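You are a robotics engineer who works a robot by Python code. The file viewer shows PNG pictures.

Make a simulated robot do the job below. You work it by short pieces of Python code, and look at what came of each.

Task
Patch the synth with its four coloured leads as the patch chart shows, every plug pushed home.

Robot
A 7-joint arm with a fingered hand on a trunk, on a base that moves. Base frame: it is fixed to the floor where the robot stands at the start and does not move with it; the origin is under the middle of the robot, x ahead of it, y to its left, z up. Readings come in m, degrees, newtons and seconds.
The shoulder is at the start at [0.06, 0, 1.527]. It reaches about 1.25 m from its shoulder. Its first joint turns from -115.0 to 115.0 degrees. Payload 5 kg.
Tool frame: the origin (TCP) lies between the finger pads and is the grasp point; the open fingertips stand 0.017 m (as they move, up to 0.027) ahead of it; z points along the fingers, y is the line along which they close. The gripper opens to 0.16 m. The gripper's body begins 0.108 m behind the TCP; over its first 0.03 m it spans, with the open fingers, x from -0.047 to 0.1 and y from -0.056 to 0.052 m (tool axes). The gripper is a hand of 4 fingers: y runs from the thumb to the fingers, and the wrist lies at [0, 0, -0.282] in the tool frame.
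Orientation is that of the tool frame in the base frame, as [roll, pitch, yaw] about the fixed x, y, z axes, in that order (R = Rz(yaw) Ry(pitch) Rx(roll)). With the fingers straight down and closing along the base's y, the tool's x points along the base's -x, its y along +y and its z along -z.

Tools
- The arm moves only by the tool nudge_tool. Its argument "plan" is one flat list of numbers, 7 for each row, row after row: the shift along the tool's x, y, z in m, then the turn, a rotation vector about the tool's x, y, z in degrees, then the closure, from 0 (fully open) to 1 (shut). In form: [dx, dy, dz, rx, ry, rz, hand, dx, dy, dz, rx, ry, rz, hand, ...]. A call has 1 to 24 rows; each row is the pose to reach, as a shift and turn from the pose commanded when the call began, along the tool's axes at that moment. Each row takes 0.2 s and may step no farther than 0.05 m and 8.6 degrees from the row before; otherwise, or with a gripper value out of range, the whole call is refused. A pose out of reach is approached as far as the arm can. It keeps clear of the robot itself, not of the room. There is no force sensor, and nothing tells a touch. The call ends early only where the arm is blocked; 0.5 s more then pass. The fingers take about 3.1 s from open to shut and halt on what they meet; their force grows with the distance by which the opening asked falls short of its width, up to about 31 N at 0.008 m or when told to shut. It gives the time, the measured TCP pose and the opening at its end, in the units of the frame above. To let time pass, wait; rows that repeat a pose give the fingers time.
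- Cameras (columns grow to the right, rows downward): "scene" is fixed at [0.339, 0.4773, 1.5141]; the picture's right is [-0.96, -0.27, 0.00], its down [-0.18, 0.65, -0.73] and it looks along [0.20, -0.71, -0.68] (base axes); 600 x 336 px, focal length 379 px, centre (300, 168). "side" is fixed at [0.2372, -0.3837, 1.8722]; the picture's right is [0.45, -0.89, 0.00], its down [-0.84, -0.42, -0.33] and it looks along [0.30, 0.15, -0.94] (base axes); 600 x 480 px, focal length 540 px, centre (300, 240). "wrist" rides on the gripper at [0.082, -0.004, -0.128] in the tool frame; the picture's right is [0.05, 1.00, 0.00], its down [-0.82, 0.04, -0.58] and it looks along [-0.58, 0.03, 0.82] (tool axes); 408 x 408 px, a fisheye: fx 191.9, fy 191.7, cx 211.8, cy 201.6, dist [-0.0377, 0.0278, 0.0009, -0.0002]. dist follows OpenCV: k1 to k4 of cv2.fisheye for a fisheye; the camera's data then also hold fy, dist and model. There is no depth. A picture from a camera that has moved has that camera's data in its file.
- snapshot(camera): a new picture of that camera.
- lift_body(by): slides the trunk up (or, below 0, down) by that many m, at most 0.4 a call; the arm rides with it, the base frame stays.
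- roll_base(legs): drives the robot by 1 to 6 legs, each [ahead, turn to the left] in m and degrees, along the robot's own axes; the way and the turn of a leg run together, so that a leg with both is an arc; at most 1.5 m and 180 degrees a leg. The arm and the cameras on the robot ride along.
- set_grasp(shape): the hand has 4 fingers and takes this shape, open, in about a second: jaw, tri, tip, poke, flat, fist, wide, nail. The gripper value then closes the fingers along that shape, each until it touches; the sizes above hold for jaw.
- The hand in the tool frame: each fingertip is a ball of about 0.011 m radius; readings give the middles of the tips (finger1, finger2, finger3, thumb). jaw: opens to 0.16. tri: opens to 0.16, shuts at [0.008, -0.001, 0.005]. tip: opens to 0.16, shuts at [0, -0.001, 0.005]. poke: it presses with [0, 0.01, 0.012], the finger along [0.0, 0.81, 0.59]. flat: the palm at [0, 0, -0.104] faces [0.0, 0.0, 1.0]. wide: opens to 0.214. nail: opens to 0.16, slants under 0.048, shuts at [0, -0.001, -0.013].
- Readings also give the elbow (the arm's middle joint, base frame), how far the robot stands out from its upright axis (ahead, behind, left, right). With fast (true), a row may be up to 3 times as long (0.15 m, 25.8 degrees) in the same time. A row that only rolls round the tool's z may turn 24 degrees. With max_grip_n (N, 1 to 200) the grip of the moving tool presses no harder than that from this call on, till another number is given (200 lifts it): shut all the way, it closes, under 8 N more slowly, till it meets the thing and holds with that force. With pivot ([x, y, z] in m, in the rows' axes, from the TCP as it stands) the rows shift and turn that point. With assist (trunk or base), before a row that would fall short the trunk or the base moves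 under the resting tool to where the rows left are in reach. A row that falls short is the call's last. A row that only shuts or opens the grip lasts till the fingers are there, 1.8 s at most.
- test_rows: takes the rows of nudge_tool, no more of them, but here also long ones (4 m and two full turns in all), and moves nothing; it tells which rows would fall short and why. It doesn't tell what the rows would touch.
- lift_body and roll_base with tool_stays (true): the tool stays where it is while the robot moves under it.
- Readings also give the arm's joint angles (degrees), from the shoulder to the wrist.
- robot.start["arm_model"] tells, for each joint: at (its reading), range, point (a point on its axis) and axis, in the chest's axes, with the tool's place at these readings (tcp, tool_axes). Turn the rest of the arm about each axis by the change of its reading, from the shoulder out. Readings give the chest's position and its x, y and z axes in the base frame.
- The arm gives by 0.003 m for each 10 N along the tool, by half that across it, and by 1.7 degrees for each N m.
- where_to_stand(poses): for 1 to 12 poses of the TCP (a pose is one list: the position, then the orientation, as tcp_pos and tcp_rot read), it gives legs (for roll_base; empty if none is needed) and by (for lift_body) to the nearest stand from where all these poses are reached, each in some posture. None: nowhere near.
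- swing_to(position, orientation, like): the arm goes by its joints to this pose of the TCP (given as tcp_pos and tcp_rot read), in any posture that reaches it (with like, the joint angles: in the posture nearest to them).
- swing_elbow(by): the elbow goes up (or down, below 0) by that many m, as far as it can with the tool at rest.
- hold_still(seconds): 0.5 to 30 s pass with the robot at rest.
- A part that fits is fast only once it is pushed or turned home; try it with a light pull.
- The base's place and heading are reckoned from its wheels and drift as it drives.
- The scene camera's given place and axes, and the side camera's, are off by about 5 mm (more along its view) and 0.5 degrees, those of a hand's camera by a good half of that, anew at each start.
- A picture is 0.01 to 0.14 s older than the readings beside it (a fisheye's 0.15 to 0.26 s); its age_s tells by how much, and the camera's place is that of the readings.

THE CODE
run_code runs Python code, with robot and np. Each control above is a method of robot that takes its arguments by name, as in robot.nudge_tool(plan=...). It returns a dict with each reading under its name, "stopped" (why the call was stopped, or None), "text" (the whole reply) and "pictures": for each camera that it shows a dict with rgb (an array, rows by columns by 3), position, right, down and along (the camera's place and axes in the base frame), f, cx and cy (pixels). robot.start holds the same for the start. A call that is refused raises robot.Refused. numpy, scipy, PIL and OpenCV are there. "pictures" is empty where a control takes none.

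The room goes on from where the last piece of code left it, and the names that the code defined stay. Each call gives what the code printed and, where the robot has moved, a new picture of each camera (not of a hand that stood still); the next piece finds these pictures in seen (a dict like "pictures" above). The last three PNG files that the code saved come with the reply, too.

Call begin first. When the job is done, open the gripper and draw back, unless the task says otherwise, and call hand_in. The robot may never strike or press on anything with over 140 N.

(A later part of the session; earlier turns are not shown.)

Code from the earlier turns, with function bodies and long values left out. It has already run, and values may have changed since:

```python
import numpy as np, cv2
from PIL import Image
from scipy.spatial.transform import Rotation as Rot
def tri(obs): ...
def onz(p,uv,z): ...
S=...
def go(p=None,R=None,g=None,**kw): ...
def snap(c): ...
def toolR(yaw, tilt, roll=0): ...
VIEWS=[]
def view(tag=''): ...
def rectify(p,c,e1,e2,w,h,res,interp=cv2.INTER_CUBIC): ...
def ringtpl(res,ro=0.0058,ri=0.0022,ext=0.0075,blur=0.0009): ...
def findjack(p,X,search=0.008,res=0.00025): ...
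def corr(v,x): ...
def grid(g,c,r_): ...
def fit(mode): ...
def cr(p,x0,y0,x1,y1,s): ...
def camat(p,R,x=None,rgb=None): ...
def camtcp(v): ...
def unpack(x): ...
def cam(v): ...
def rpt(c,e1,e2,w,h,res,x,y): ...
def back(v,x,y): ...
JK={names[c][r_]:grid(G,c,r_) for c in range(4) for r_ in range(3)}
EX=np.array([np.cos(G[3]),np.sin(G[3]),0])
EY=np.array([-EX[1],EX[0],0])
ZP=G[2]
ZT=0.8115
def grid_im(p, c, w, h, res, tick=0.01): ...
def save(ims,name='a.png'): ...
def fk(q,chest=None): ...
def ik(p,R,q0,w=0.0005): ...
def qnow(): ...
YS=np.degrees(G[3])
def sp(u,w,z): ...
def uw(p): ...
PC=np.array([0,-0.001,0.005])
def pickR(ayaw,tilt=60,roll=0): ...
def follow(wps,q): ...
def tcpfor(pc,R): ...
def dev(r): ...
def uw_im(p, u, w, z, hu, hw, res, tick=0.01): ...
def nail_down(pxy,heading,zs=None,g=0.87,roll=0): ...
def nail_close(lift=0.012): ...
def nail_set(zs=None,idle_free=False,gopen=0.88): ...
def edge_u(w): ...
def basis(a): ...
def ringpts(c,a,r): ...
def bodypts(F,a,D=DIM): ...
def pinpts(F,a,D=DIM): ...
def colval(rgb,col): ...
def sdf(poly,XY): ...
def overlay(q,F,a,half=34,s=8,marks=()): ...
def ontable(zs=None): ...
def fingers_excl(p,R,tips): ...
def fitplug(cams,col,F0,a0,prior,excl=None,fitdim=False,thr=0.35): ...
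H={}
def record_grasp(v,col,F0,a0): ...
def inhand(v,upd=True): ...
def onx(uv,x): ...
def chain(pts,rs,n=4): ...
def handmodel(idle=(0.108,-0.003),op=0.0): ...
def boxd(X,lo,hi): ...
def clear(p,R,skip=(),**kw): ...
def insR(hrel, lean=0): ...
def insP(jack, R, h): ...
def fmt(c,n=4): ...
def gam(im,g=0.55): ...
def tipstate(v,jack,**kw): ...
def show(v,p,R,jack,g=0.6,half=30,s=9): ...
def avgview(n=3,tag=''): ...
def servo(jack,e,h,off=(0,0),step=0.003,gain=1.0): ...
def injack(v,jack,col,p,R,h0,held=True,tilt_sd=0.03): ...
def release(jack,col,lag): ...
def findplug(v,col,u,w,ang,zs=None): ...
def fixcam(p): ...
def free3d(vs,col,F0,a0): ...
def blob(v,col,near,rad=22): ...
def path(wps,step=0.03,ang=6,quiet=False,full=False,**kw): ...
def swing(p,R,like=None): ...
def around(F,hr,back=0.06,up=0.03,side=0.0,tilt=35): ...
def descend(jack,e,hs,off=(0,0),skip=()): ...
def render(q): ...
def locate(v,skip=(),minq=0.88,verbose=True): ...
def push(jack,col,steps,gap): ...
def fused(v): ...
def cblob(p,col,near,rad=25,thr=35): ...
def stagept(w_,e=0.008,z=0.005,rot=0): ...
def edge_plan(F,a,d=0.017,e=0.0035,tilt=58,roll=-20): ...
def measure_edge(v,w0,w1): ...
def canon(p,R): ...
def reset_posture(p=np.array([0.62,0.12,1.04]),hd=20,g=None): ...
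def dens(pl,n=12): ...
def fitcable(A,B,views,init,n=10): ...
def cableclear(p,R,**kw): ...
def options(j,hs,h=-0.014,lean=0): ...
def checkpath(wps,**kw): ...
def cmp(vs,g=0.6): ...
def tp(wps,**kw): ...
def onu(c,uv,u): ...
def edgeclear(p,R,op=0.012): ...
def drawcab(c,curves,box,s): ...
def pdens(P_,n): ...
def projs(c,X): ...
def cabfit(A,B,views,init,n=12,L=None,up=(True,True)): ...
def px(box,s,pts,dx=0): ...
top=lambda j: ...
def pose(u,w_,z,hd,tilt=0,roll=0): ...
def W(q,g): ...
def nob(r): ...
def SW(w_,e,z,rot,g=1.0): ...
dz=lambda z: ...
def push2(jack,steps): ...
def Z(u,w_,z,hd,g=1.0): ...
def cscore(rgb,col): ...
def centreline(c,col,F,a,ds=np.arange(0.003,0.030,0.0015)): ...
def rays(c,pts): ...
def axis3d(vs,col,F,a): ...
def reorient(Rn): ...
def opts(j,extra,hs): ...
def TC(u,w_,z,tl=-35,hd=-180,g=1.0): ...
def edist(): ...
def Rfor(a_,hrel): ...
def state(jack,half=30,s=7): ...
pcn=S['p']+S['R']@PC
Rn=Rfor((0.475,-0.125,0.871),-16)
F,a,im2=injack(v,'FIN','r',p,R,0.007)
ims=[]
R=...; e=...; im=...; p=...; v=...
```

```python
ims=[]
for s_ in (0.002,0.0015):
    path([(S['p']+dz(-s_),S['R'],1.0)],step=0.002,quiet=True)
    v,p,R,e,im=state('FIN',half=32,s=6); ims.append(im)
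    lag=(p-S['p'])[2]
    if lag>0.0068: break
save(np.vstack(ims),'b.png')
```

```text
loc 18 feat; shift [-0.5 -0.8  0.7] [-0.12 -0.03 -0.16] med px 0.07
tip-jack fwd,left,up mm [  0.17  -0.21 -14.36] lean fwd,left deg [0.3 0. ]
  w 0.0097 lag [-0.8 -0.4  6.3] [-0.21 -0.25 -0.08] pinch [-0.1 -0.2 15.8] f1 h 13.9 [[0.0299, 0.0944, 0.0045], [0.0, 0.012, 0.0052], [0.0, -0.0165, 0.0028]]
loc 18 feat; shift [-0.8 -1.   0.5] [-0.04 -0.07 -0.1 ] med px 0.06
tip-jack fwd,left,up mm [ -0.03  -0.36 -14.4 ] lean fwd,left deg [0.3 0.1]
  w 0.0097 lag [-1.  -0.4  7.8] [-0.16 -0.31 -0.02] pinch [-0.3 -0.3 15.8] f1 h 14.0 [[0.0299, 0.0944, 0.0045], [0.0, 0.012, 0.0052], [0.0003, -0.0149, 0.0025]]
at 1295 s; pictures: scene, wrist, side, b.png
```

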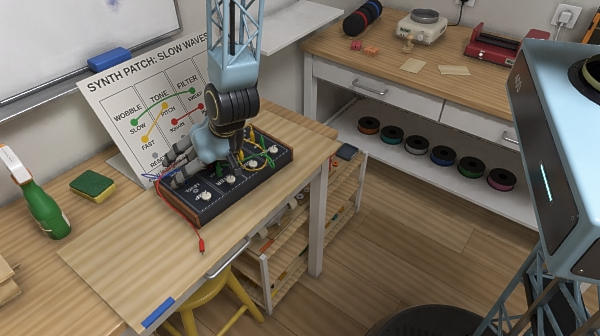

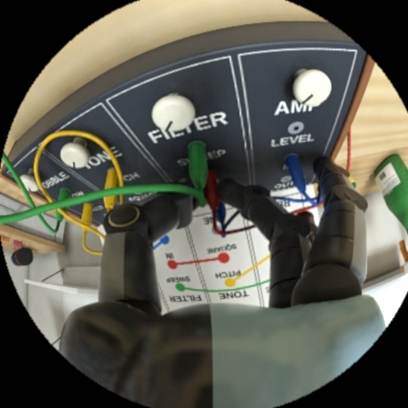

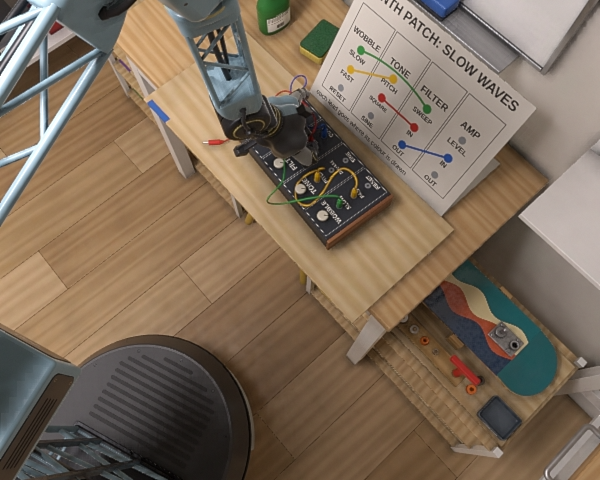

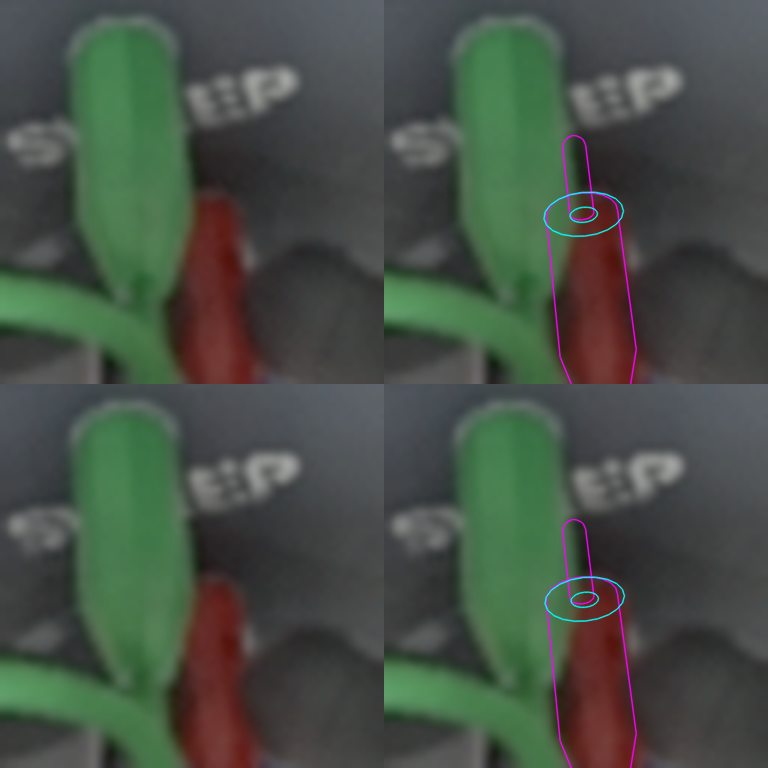

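```python
im=release('FIN','r',lag-0.001)
wps=[(S['p']-S['R'][:,2]*0.01+dz(0.02),S['R'],0.86),(S['p']-S['R'][:,2]*0.025+dz(0.07),S['R'],0.84)]
checkpath([w_[:2] for w_ in wps],op=0.006,skip=('FIN',))
tp(wps,step=0.01,max_grip_n=5)
v=avgview(3); p,R=locate(v); F,a,im2=injack(v,'FIN','r',p,R,0.0005)
save([im,im2])
```

```text
loc 24 feat; shift [-0.6 -0.4  0.9] [-0.06 -0.1  -0.11] med px 0.09
FIN gap mm 3.6 xy [0.2 0.9] lean [-1.   0.4] bias 0.14
clear: f2~blue -7 f1~blue -6 thumb-SWEEP 14 f2-SWEEP 26 f1-AIN 27 f3~blue 30
every row is in reach
fingertips at the last pose, as now bent (base frame): [[0.795, -0.024, 0.995], [0.753, -0.124, 0.978], [0.831, -0.063, 1.023], [0.722, -0.157, 0.974]]
t 1302.0 stop None p [ 0.7355 -0.1373  0.9815] rot [171.7, 28.5, 134.0] w 0.025 dp_mm [-0.8  0.8  0.4] dR [-0.02 -0.18  0.16]
loc 22 feat; shift [-0.5  0.4  0.1] [-0.01 -0.11 -0.04] med px 0.07
FIN gap mm 1.9 xy [-0. -0.] lean [-0.4  0. ] bias 0.46
at 1302 s; pictures: scene, wrist, side, a.png
```

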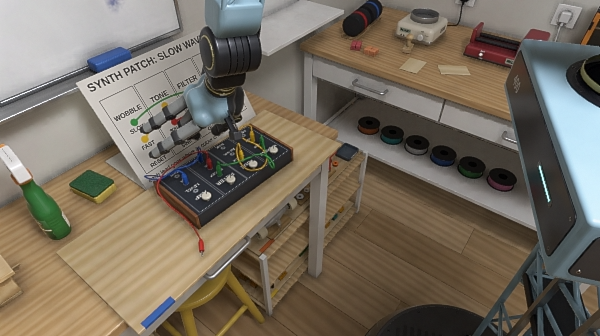

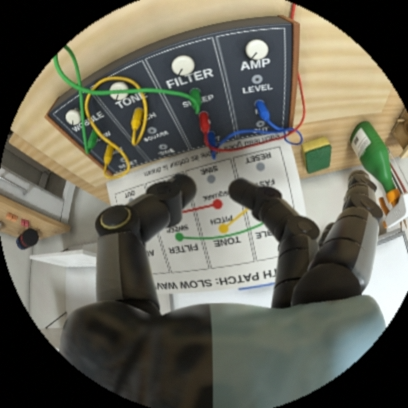

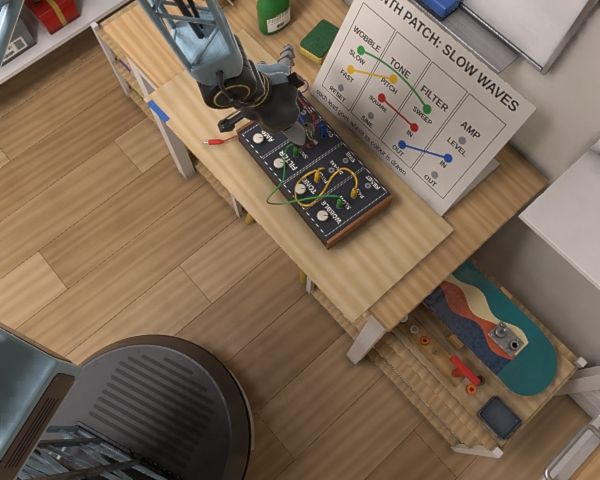

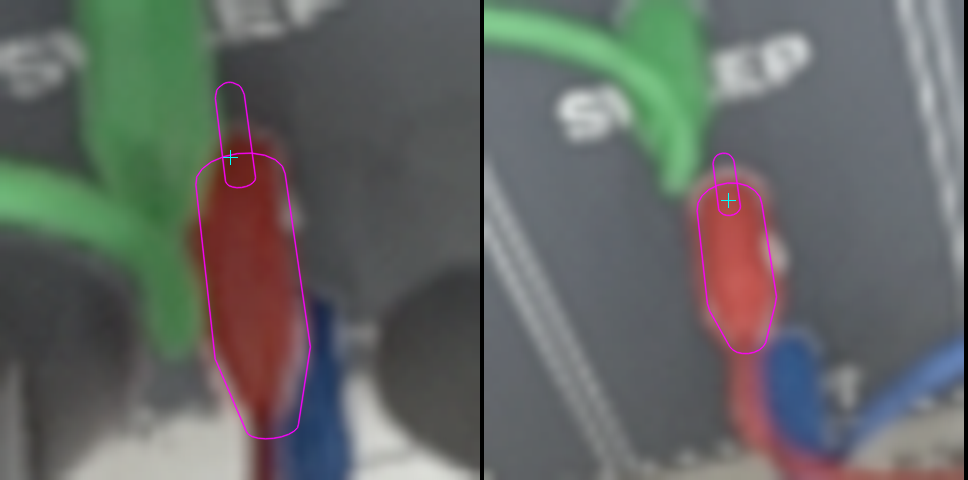

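```python
R1=toolR(YS+0,20)
wps=[(S['p']+dz(0.04),S['R'],0.8),(sp(0.68,0.33,1.06),R1,0.5)]
tp(wps); edist()
v=avgview(2); vR1=v
save([cr(v,90,0,340,220,4)]); 
Image.fromarray(np.hstack([cr(snap('scene'),130,130,250,260,6),cr(snap('side'),190,40,340,170,6)])).save('b.png')
```

```text
every row is in reach
fingertips at the last pose, as now bent (base frame): [[0.781, 0.123, 1.064], [0.768, 0.016, 1.054], [0.831, 0.097, 1.083], [0.746, -0.027, 1.056]]
t 1304.3 stop None p [ 0.7549 -0.0071  1.0579] rot [179.9, 19.9, 153.6] w 0.0787 dp_mm [-0.9 -3.1 -2.1] dR [ 0.13  0.05 -0.17]
elbow [0.4253 0.1421 1.6992] scene 0.39 side 0.58 [-24.2, 46.5, -26.3, 111.5, 43.5, 11.1, -97.2]
at 1305 s; pictures: scene, wrist, side, a.png, b.png
```

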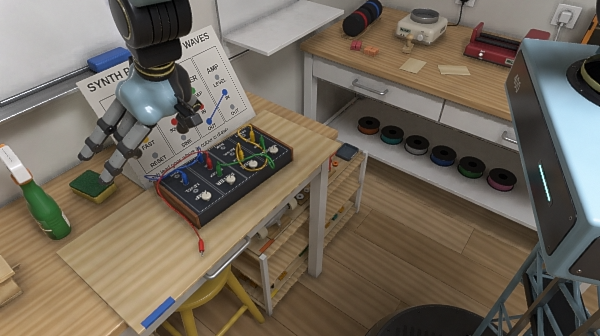

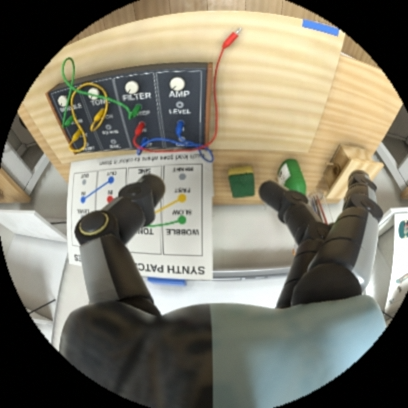

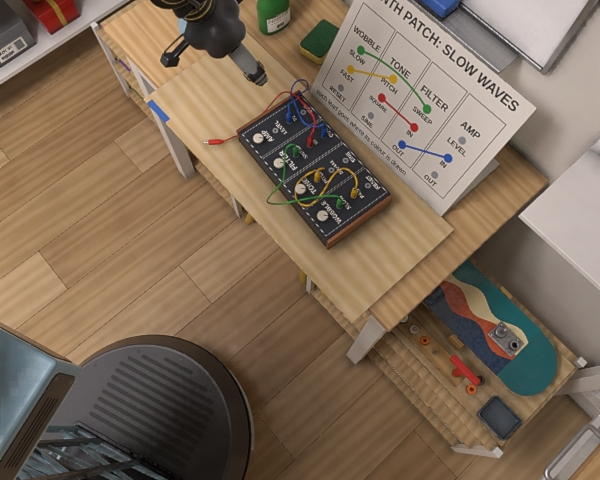

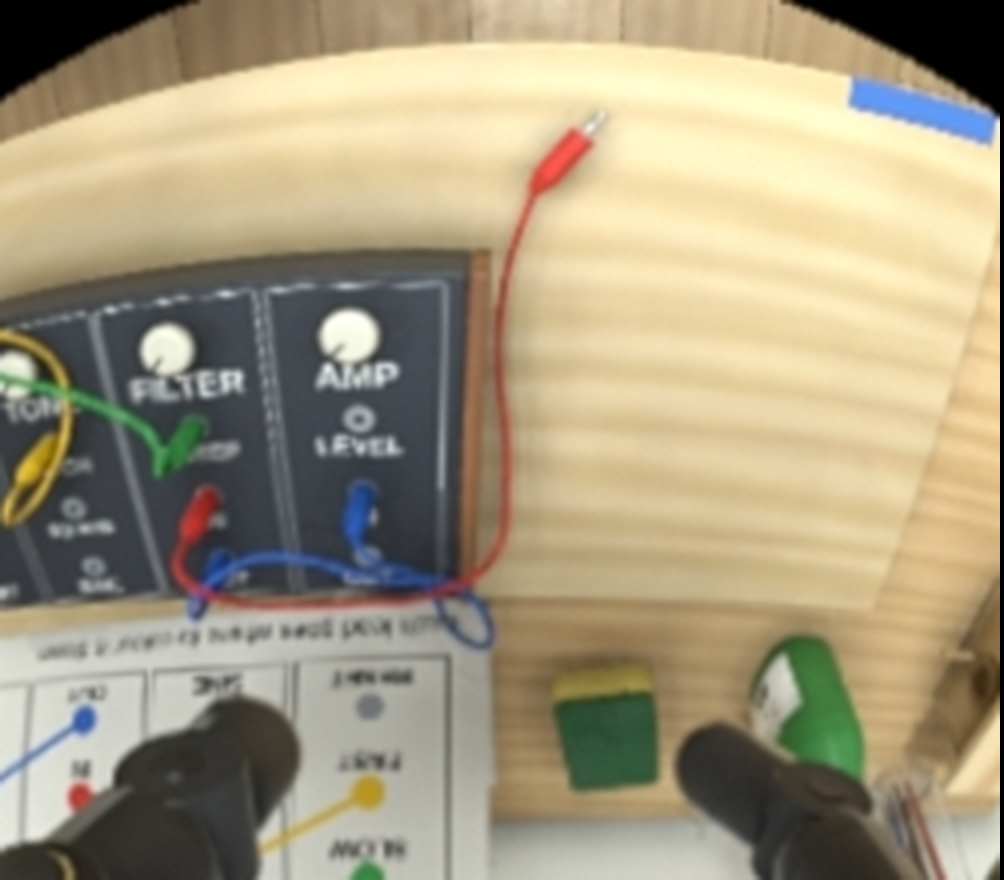

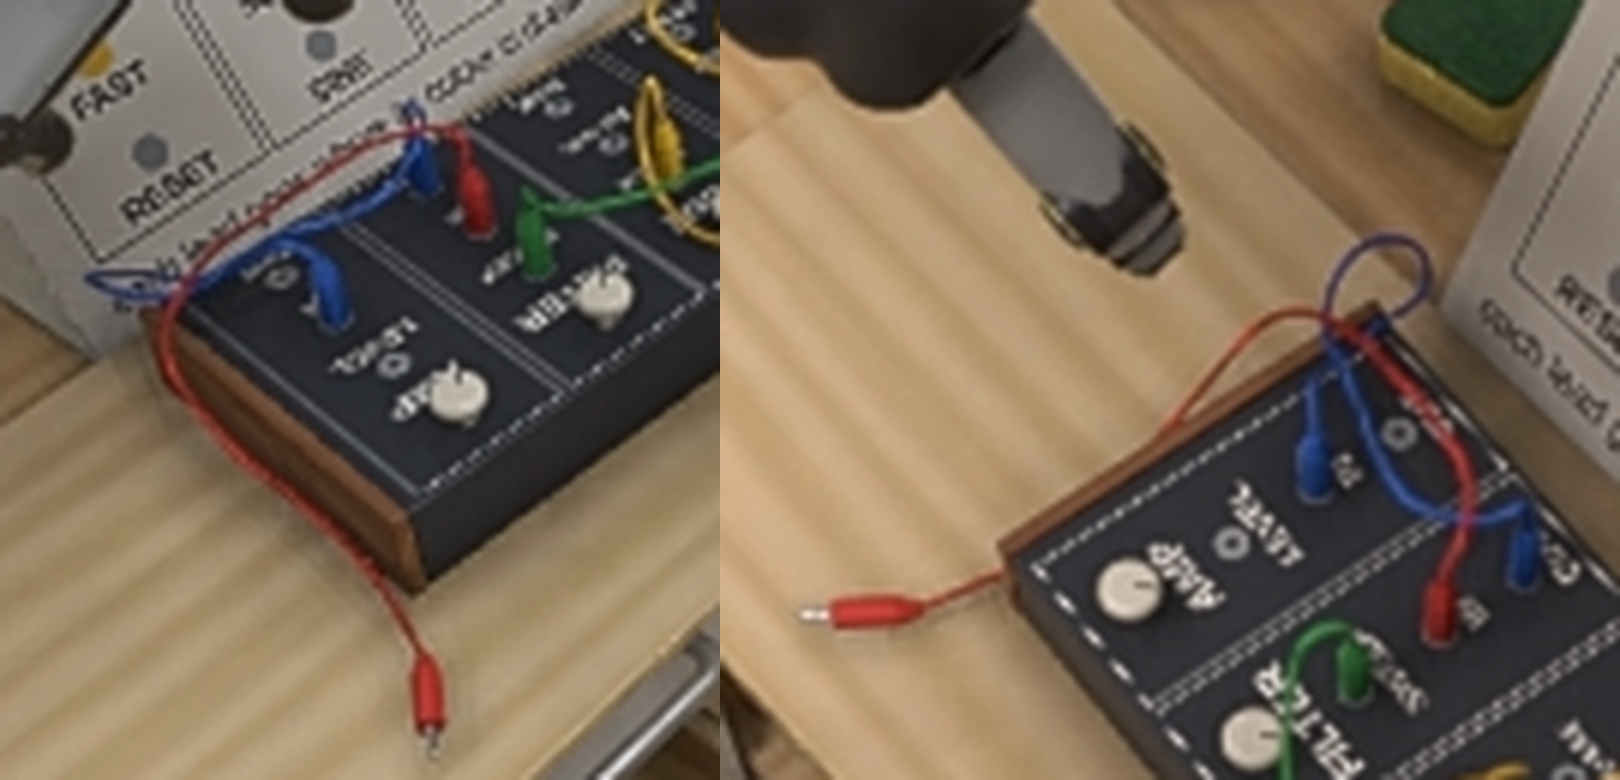

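```python
X=onz(cam(v),(90+585/4,135/4),ZT+0.005); X2=onz(cam(v),(90+535/4,190/4),ZT+0.005); print(uw(X),uw(X2))
an=np.degrees(np.arctan2((X-X2)@EY,(X-X2)@EX))
F,a,an,im=findplug(v,'r',uw(X)[0],uw(X)[1],an)
c_=uw(F-a*0.012)
tp([Z(c_[0],c_[1],1.0,an-180,0.5)]); edist()
robot.set_grasp(shape='nail'); S['g']=0; go(g=0.8)
tp([Z(c_[0],c_[1],0.90,an-180,0.8)]); edist()
v=avgview(2); F,a,an,im=findplug(v,'r',uw(F)[0],uw(F)[1],an); save([im])
```

```text
[0.5817 0.3579 0.8165] [0.6082 0.3403 0.8165]
face [0.5813 0.3562 0.8165] dir 146.8 bias 0.38
every row is in reach
fingertips at the last pose, as now bent (base frame): [[0.777, 0.142, 1.015], [0.728, 0.078, 0.994], [0.807, 0.09, 1.015], [0.64, 0.026, 0.996]]
t 1306.7 stop None p [0.6848 0.053  1.0007] rot [179.8, 0.2, 120.5] w 0.0793 dp_mm [-0.1  0.3  0.7] dR [-0.07 -0.27 -0.15]
elbow [0.4397 0.1975 1.6483] scene 0.33 side 0.66 [-30.4, 54.0, -33.1, 108.0, 51.8, 34.1, -67.4]
t 1310.8 stop None p [0.6849 0.0533 1.0009] rot [179.9, 0.0, 120.6] w 0.0349 dp_mm [-0.   0.6  0.9] dR [ 0.05 -0.09 -0.06]
every row is in reach
fingertips at the last pose, as now bent (base frame): [[0.775, 0.141, 0.913], [0.708, 0.066, 0.912], [0.805, 0.089, 0.912], [0.656, 0.036, 0.913]]
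t 1312.1 stop None p [0.6838 0.0546 0.8975] rot [-180.0, 0.0, 120.6] w 0.0321 dp_mm [-1.1  1.9 -2.5] dR [-0.    0.   -0.06]
elbow [0.4887 0.1787 1.5792] scene 0.34 side 0.68 [-25.3, 62.6, -25.6, 104.2, 57.1, 27.2, -71.7]
face [0.5819 0.3556 0.8165] dir 146.8 bias 0.28
at 1313 s; pictures: scene, wrist, side, a.png
```

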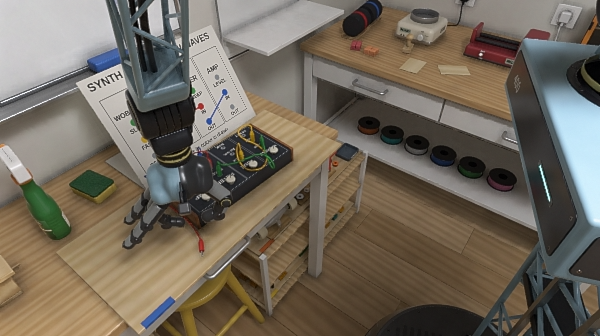

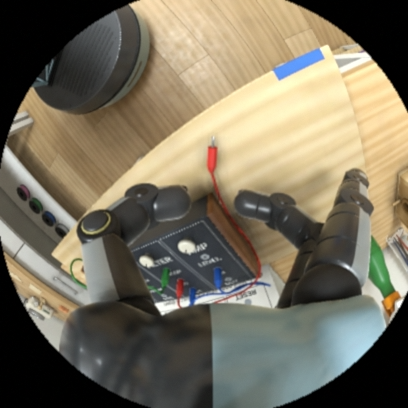

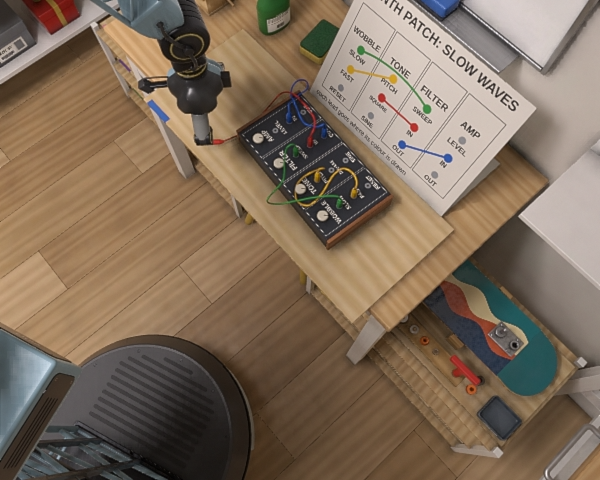

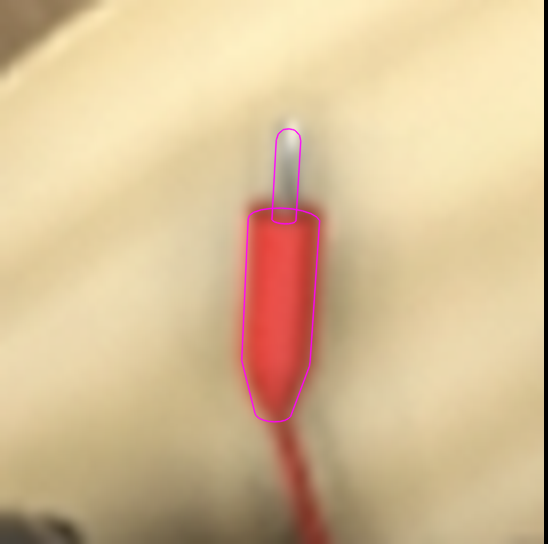

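```python
g_=F-a*0.012
print(fmt(nob(clear(np.array([g_[0],g_[1],ZT]),toolR(YS+an-180,0),op=0.01))))
v1=nail_down(g_,YS+an-180,g=0.87)
v2=nail_close(0.012)
save([cr(v1,150,120,280,250,4),cr(v2,150,120,280,250,4)])
```

```text
f2-synth 41 thumb-synth 46 f3-synth 57 palm-synth 66
down [ 0.1  0.3 -1.4] [ 0.05 -0.09 -0.04] 0.0202 None
shut [0.7 1.2 1. ] [ 0.34 -0.96  0.16] 0.0034 [[0.0302, 0.1132, -0.005], [0.0005, 0.0108, -0.0121], [-0.0302, 0.1117, -0.0046], [-0.0002, -0.0162, -0.0143]]
lift [-1.6  0.9 -1. ] [ 0.14 -0.04 -0.04] 0.0035 [[0.0299, 0.1127, -0.0043], [0.0005, 0.0108, -0.0121], [-0.0302, 0.1006, 0.0018], [-0.0002, -0.0162, -0.0143]]
at 1322 s; pictures: scene, wrist, side, a.png
```

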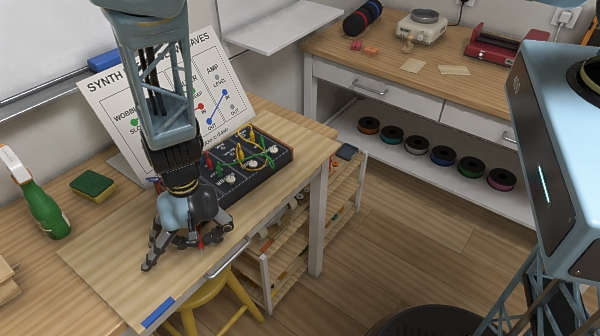

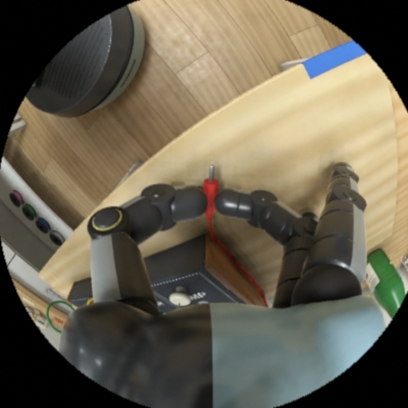

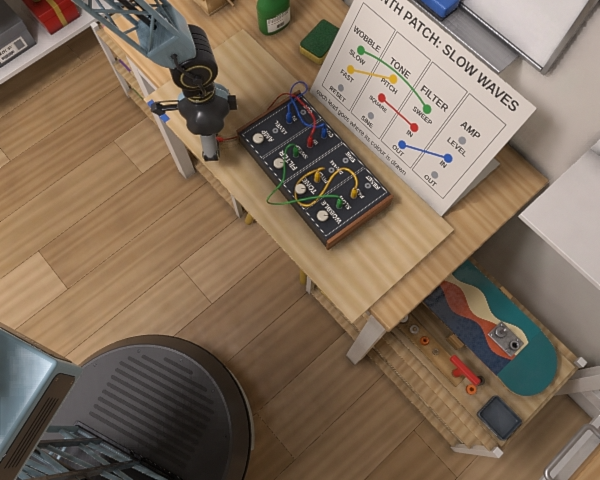

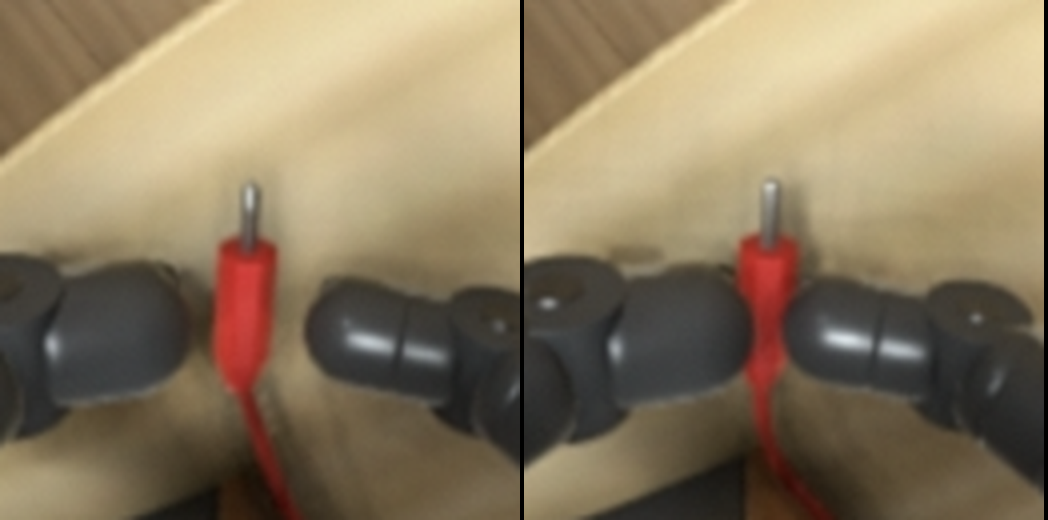

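```python
for i in list(range(161,182))+list(range(253,272)):
    v_=VIEWS[i]; p_,R_=fused(v_)[:2]; dn=R_.T@np.array([0,0,-1.]); hd_=-R_[:,0]
    print(i,'tcp',uw(p_).round(3),'down',dn.round(2),'hd %.0f'%np.degrees(np.arctan2(hd_@EY,hd_@EX)),'open %.0f'%((v_['tips'][1][1]-v_['tips'][3][1])*1000-22),'nail' if v_['tips'][1][2]<0 else '')
hd0=an-180
wps=[Z(0.61,0.358,0.86,hd0),Z(0.645,0.36,0.92,hd0),Z(0.675,0.35,1.0,hd0),Z(0.66,0.31,1.08,hd0+8)]
checkpath([w_[:2] for w_ in wps])
tp(wps,step=0.015); edist()
```

```text
161 tcp [0.773 0.205 0.89 ] down [ 0.51 -0.06  0.86] hd -47 open 23 
162 tcp [0.759 0.216 0.92 ] down [ 0.51 -0.06  0.86] hd -47 open 23 
163 tcp [0.731 0.239 0.98 ] down [ 0.51 -0.06  0.86] hd -47 open 23 
164 tcp [0.64  0.43  0.929] down [-0. -0.  1.] hd -20 open 23 
165 tcp [0.703 0.42  0.884] down [-0. -0.  1.] hd -47 open 58 nail
166 tcp [0.702 0.419 0.807] down [-0.  0.  1.] hd -47 open 23 nail
167 tcp [0.702 0.419 0.807] down [-0.  0.  1.] hd -47 open 23 nail
168 tcp [0.703 0.42  0.83 ] down [-0.  0.  1.] hd -48 open 6 nail
169 tcp [0.703 0.42  0.83 ] down [-0.  0.  1.] hd -48 open 6 nail
170 tcp [0.49  0.265 0.895] down [-0.  0.  1.] hd -48 open 6 nail
171 tcp [0.505 0.245 1.029] down [-0.  0.  1.] hd -48 open -3 nail
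172 tcp [0.505 0.245 1.029] down [-0.  0.  1.] hd -48 open -3 nail
173 tcp [0.465 0.283 0.789] down [ 0.58 -0.    0.82] hd 15 open 33 
174 tcp [0.463 0.308 0.79 ] down [ 0.57 -0.    0.82] hd -5 open 32 
175 tcp [0.481 0.254 0.79 ] down [0.57 0.   0.82] hd 40 open 32 
176 tcp [0.51  0.298 0.759] down [ 0.55 -0.    0.84] hd 17 open 29 
177 tcp [0.533 0.305 0.759] down [ 0.55 -0.    0.84] hd 17 open 29 
178 tcp [0.533 0.305 0.759] down [ 0.55 -0.    0.84] hd 17 open 10 
179 tcp [0.56  0.341 0.885] down [ 0.55 -0.    0.84] hd 17 open 10 
180 tcp [0.763 0.389 0.939] down [ 0.55 -0.05  0.83] hd -12 open 10 
181 tcp [0.739 0.273 0.902] down [ 0.55 -0.04  0.84] hd -12 open 10 
253 tcp [0.695 0.124 0.89 ] down [ 0.48 -0.13  0.87] hd -19 open 25 
254 tcp [0.676 0.126 1.013] down [ 0.48 -0.13  0.87] hd -19 open 25 
255 tcp [0.633 0.4   0.89 ] down [0. 0. 1.] hd -109 open 33 nail
256 tcp [0.633 0.386 0.81 ] down [0. 0. 1.] hd -88 open 22 nail
257 tcp [0.633 0.386 0.81 ] down [0. 0. 1.] hd -88 open 22 nail
258 tcp [0.633 0.386 0.831] down [0. 0. 1.] hd -88 open 4 nail
259 tcp [0.633 0.386 0.831] down [0. 0. 1.] hd -88 open 4 nail
260 tcp [0.57  0.169 1.09 ] down [0. 0. 1.] hd -20 open 4 nail
261 tcp [ 0.441 -0.011  0.839] down [-0. -0.  1.] hd 28 open 4 nail
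262 tcp [0.485 0.03  0.75 ] down [-0. -0.  1.] hd 18 open 4 nail
263 tcp [0.442 0.032 0.78 ] down [-0.  0.  1.] hd 18 open 33 nail
264 tcp [0.49  0.054 0.7  ] down [0.57 0.   0.82] hd 25 open 34 
265 tcp [0.484 0.084 0.699] down [0.57 0.   0.82] hd -0 open 34 
266 tcp [0.489 0.109 0.699] down [0.57 0.   0.82] hd -22 open 34 
267 tcp [0.526 0.082 0.675] down [0.57 0.   0.82] hd 12 open 29 
268 tcp [0.55  0.088 0.675] down [0.57 0.   0.82] hd 12 open 29 
269 tcp [0.55  0.088 0.675] down [0.57 0.   0.82] hd 12 open 9 
270 tcp [0.56 0.   0.97] down [ 0.53 -0.08  0.84] hd -3 open 9 
271 tcp [0.738 0.052 0.904] down [ 0.52 -0.15  0.84] hd -25 open 9 
clear: f2-board 6 thumb-board 7 f1-board 15 thumb-synth 22 f2-synth 35 thumb-knob3 60
every row is in reach
fingertips at the last pose, as now bent (base frame): [[0.798, 0.08, 1.084], [0.737, -0.006, 1.092], [0.826, 0.026, 1.078], [0.716, -0.023, 1.094]]
t 1327.0 stop None p [ 0.7282 -0.0123  1.0799] rot [-179.8, -0.2, 128.6] w 0.0035 dp_mm [-0.9  0.8 -0.1] dR [ 0.03  0.28 -0.04]
elbow [0.4341 0.1565 1.6741] scene 0.37 side 0.61 [-26.4, 50.3, -37.9, 102.3, 43.4, 43.4, -73.1]
at 1327 s; pictures: scene, wrist, side
```

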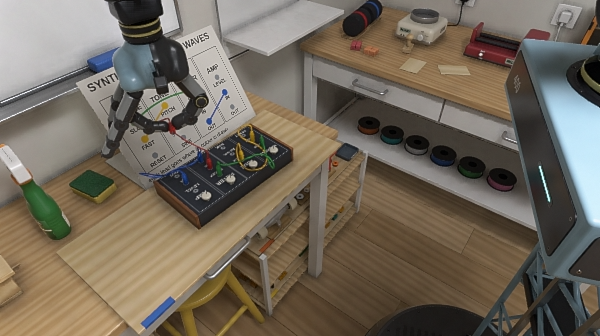

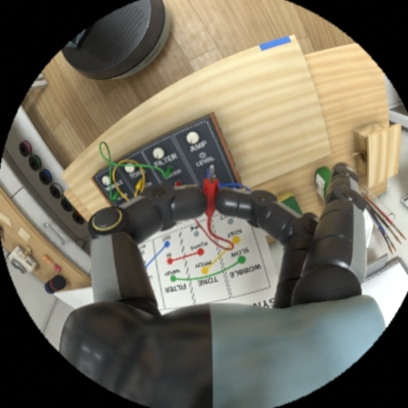

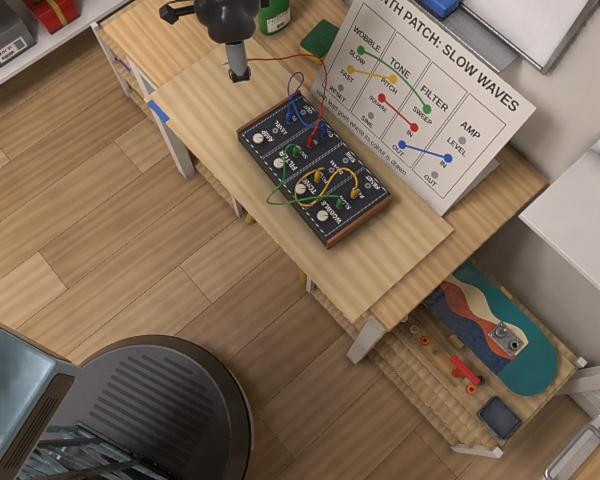

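```python
wps=[Z(0.60,0.275,1.10,-18),Z(0.525,0.255,1.05,-12),Z(0.47,0.248,0.96,-10)]
tp(wps,step=0.015); edist()
v=view()
```

```text
every row is in reach
fingertips at the last pose, as now bent (base frame): [[0.573, 0.123, 0.964], [0.537, 0.024, 0.972], [0.614, 0.078, 0.958], [0.521, 0.002, 0.974]]
t 1331.5 stop None p [0.5285 0.0163 0.9595] rot [-179.6, 0.0, 143.7] w 0.0038 dp_mm [-2.7  1.2 -0.5] dR [-0.32  0.24 -0.11]
elbow [0.4478 0.0717 1.6928] scene 0.46 side 0.53 [-11.6, 47.0, -10.4, 129.1, 57.7, 8.6, -106.8]
at 1332 s; pictures: scene, wrist, side
```

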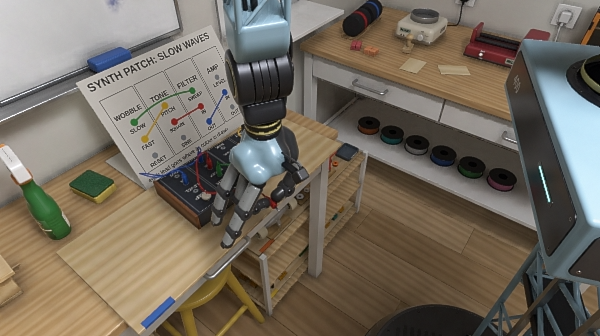

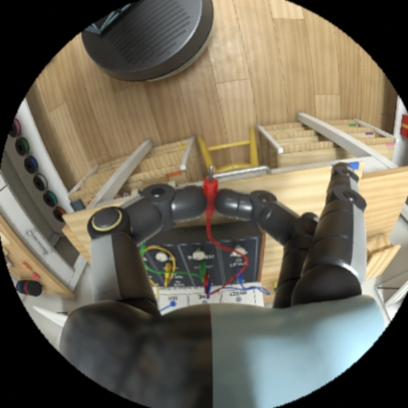

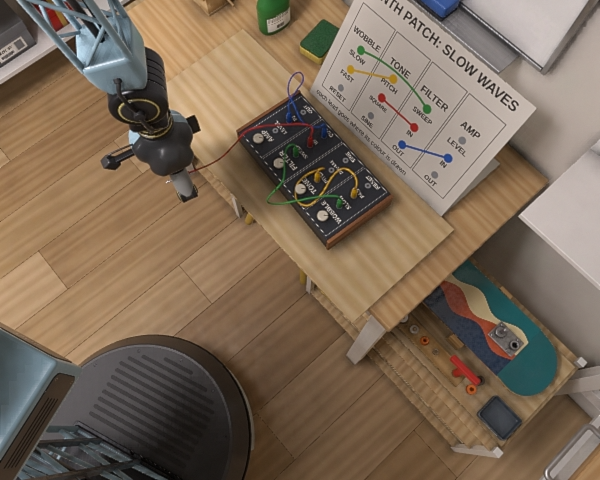

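```python
tp([Z(0.445,0.215,0.94,-5)],step=0.01)
v=view(); ims=[cr(v,140,190,290,310,5),cr(snap('side'),170,80,350,220,4)]
save(ims)
```

```text
every row is in reach
fingertips at the last pose, as now bent (base frame): [[0.526, 0.108, 0.944], [0.5, 0.006, 0.952], [0.571, 0.067, 0.938], [0.486, -0.017, 0.954]]
t 1333.6 stop None p [ 0.491  -0.0028  0.9405] rot [-179.8, 0.0, 148.9] w 0.0038 dp_mm [-3.2  0.7  0.5] dR [-0.17  0.1   0.09]
at 1334 s; pictures: scene, wrist, side, a.png
```

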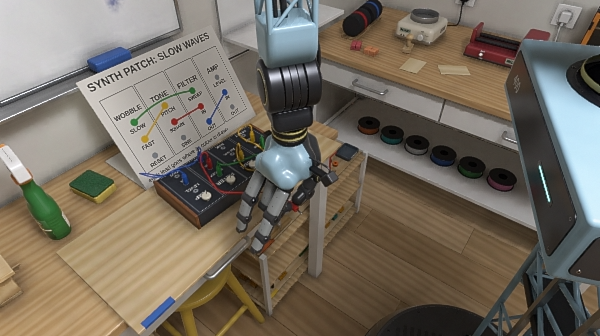

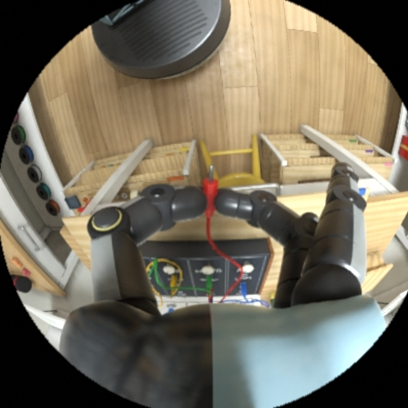

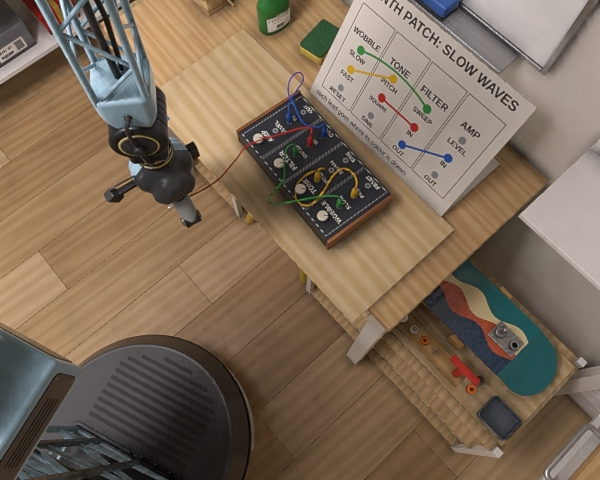

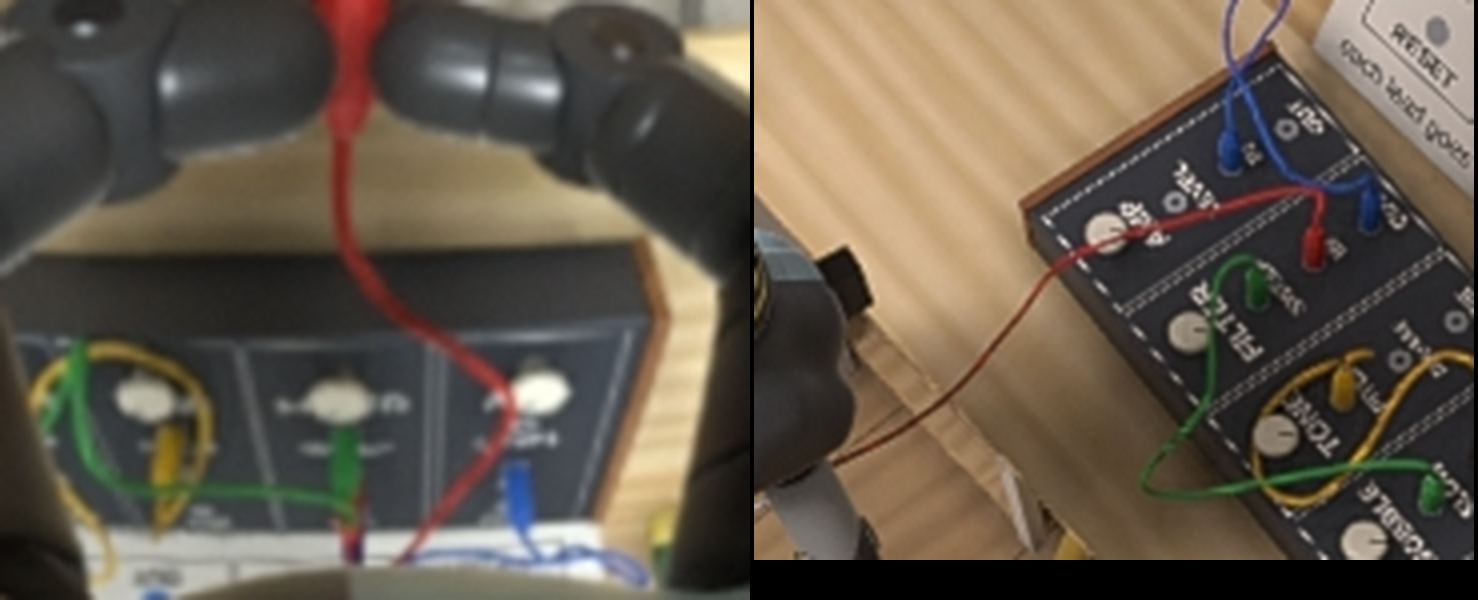

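```python
wps=[Z(0.435,0.195,0.89,0),Z(0.44,0.19,0.83,2)]
tp(wps,step=0.012); edist()
v=view(); ims=[cr(v,140,190,290,310,5),cr(snap('side'),170,80,350,220,4)]
save(ims)
```

```text
every row is in reach
fingertips at the last pose, as now bent (base frame): [[0.497, 0.091, 0.834], [0.483, -0.014, 0.842], [0.547, 0.055, 0.828], [0.472, -0.038, 0.844]]
t 1336.7 stop None p [ 0.4777 -0.0231  0.8308] rot [-179.9, 0.1, 155.8] w 0.0038 dp_mm [-1.   0.6  0.8] dR [-0.13 -0.05 -0.01]
elbow [ 0.5113 -0.1229  1.5628] scene 0.63 side 0.49 [16.4, 64.2, 12.7, 128.2, 44.5, -16.5, -119.9]
at 1337 s; pictures: scene, wrist, side, a.png
```

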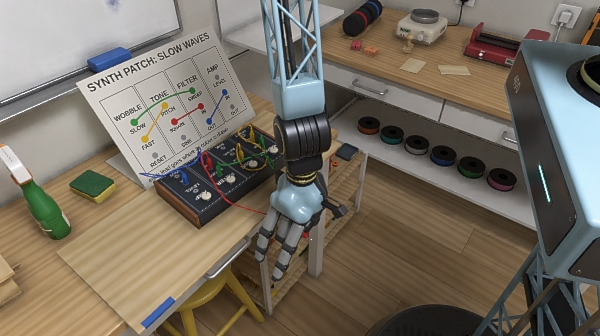

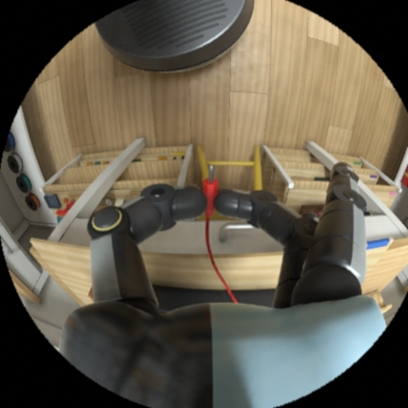

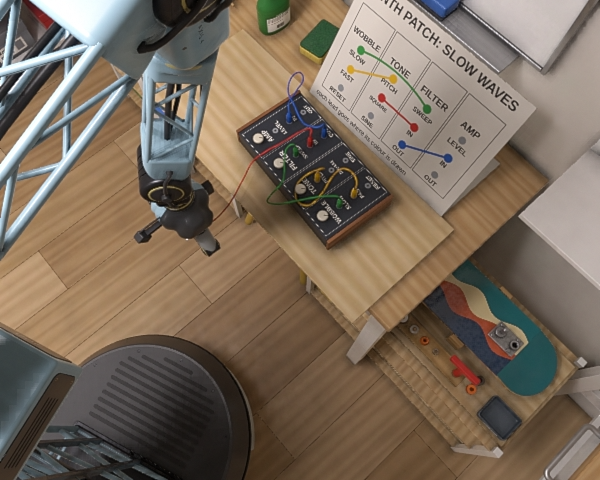

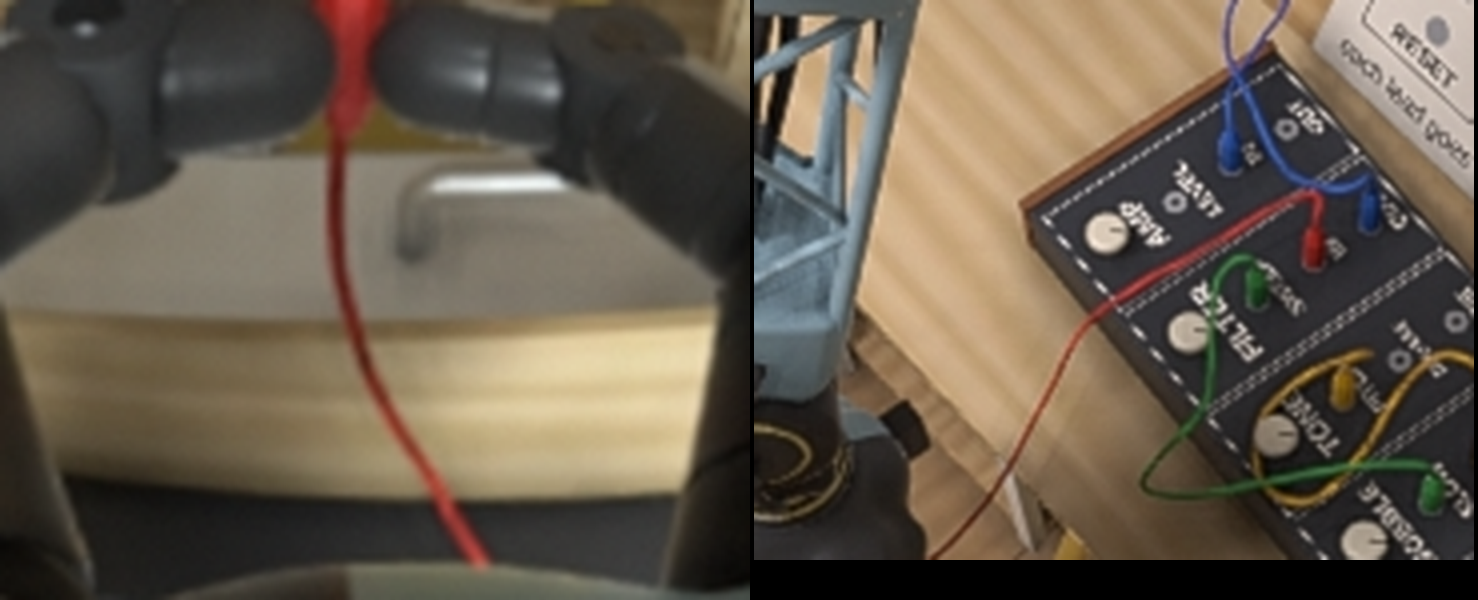

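```python
wps=[Z(0.455,0.195,0.79,2),Z(0.495,0.20,0.745,4)]
print(edgeclear(*wps[-1][:2]))
tp(wps,step=0.012); edist()
v1=view()
go(g=0.8); robot.hold_still(seconds=1.0)
v2=view()
save([cr(v1,130,130,300,310,3),cr(v2,130,130,300,310,3)])
```

```text
f3-slab 14 thumb-slab 42 f3-table 44 f2-slab 44
every row is in reach
fingertips at the last pose, as now bent (base frame): [[0.547, 0.076, 0.749], [0.536, -0.029, 0.757], [0.598, 0.042, 0.743], [0.526, -0.054, 0.759]]
t 1339.7 stop None p [ 0.5308 -0.0386  0.744 ] rot [179.9, -0.2, 157.6] w 0.0039 dp_mm [-1.6  0.4 -1. ] dR [ 0.17  0.15 -0.21]
elbow [ 0.5425 -0.1036  1.4849] scene 0.62 side 0.57 [12.9, 73.8, 7.9, 114.3, 44.3, -10.7, -122.0]
t 1341.8 stop None p [ 0.531  -0.0381  0.7441] rot [179.9, -0.2, 157.6] w 0.0309 dp_mm [-1.4  0.9 -0.9] dR [ 0.17  0.15 -0.21]
at 1343 s; pictures: scene, wrist, side, a.png
```

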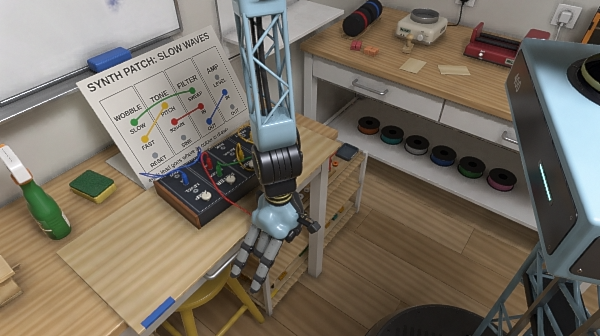

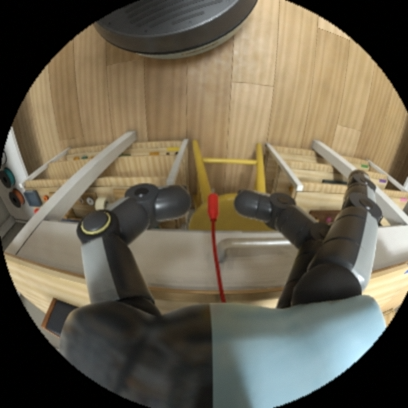

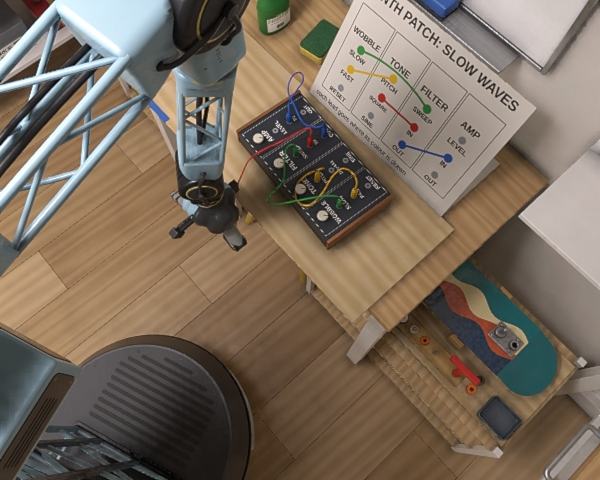

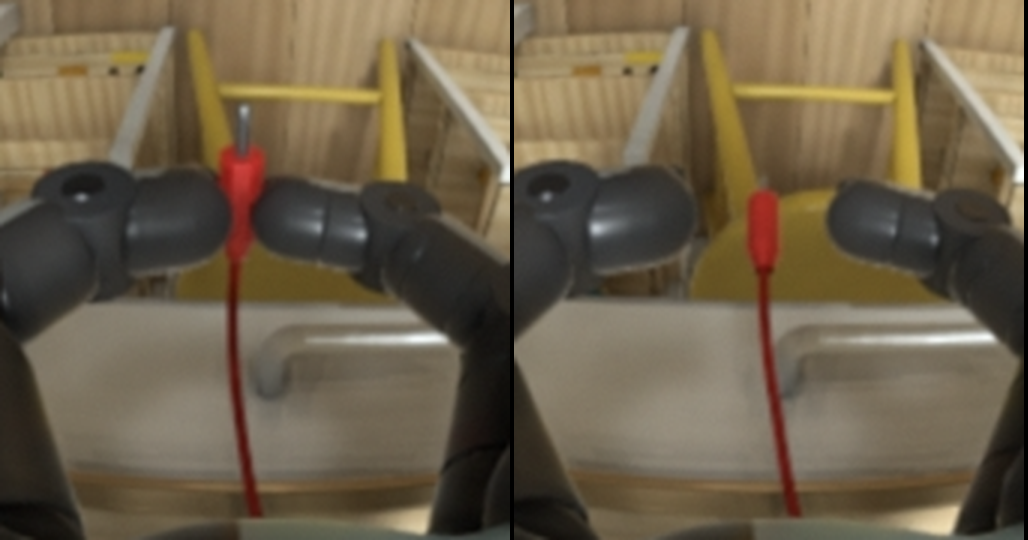

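```python
v=view()
Xa=onu(cam(v),(213,194),0.535); print(uw(Xa))
tp([Z(0.44,0.195,0.76,4,0.8)])
robot.set_grasp(shape='tip'); S['g']=0; go(g=0.8)
v=view()
print(uw(tri([(cam(v2),(213,194)),(cam(v),cblob(v,'r') if False else (213,194))])[0]) if False else '')
save([cr(v,130,150,300,310,4)])
```

```text
[0.3888 0.4217 0.6843]
every row is in reach
fingertips at the last pose, as now bent (base frame): [[0.5, 0.108, 0.775], [0.491, 0.006, 0.772], [0.556, 0.085, 0.775], [0.47, -0.046, 0.774]]
t 1345.8 stop None p [ 0.4814 -0.0172  0.7613] rot [179.9, -0.1, 157.6] w 0.0312 dp_mm [0.5 2.  1.3] dR [ 0.13  0.05 -0.21]
t 1350.0 stop None p [ 0.4817 -0.0175  0.7613] rot [179.9, -0.2, 157.6] w 0.0338 dp_mm [0.8 1.7 1.3] dR [ 0.17  0.15 -0.21]
at 1351 s; pictures: scene, wrist, side, a.png
```

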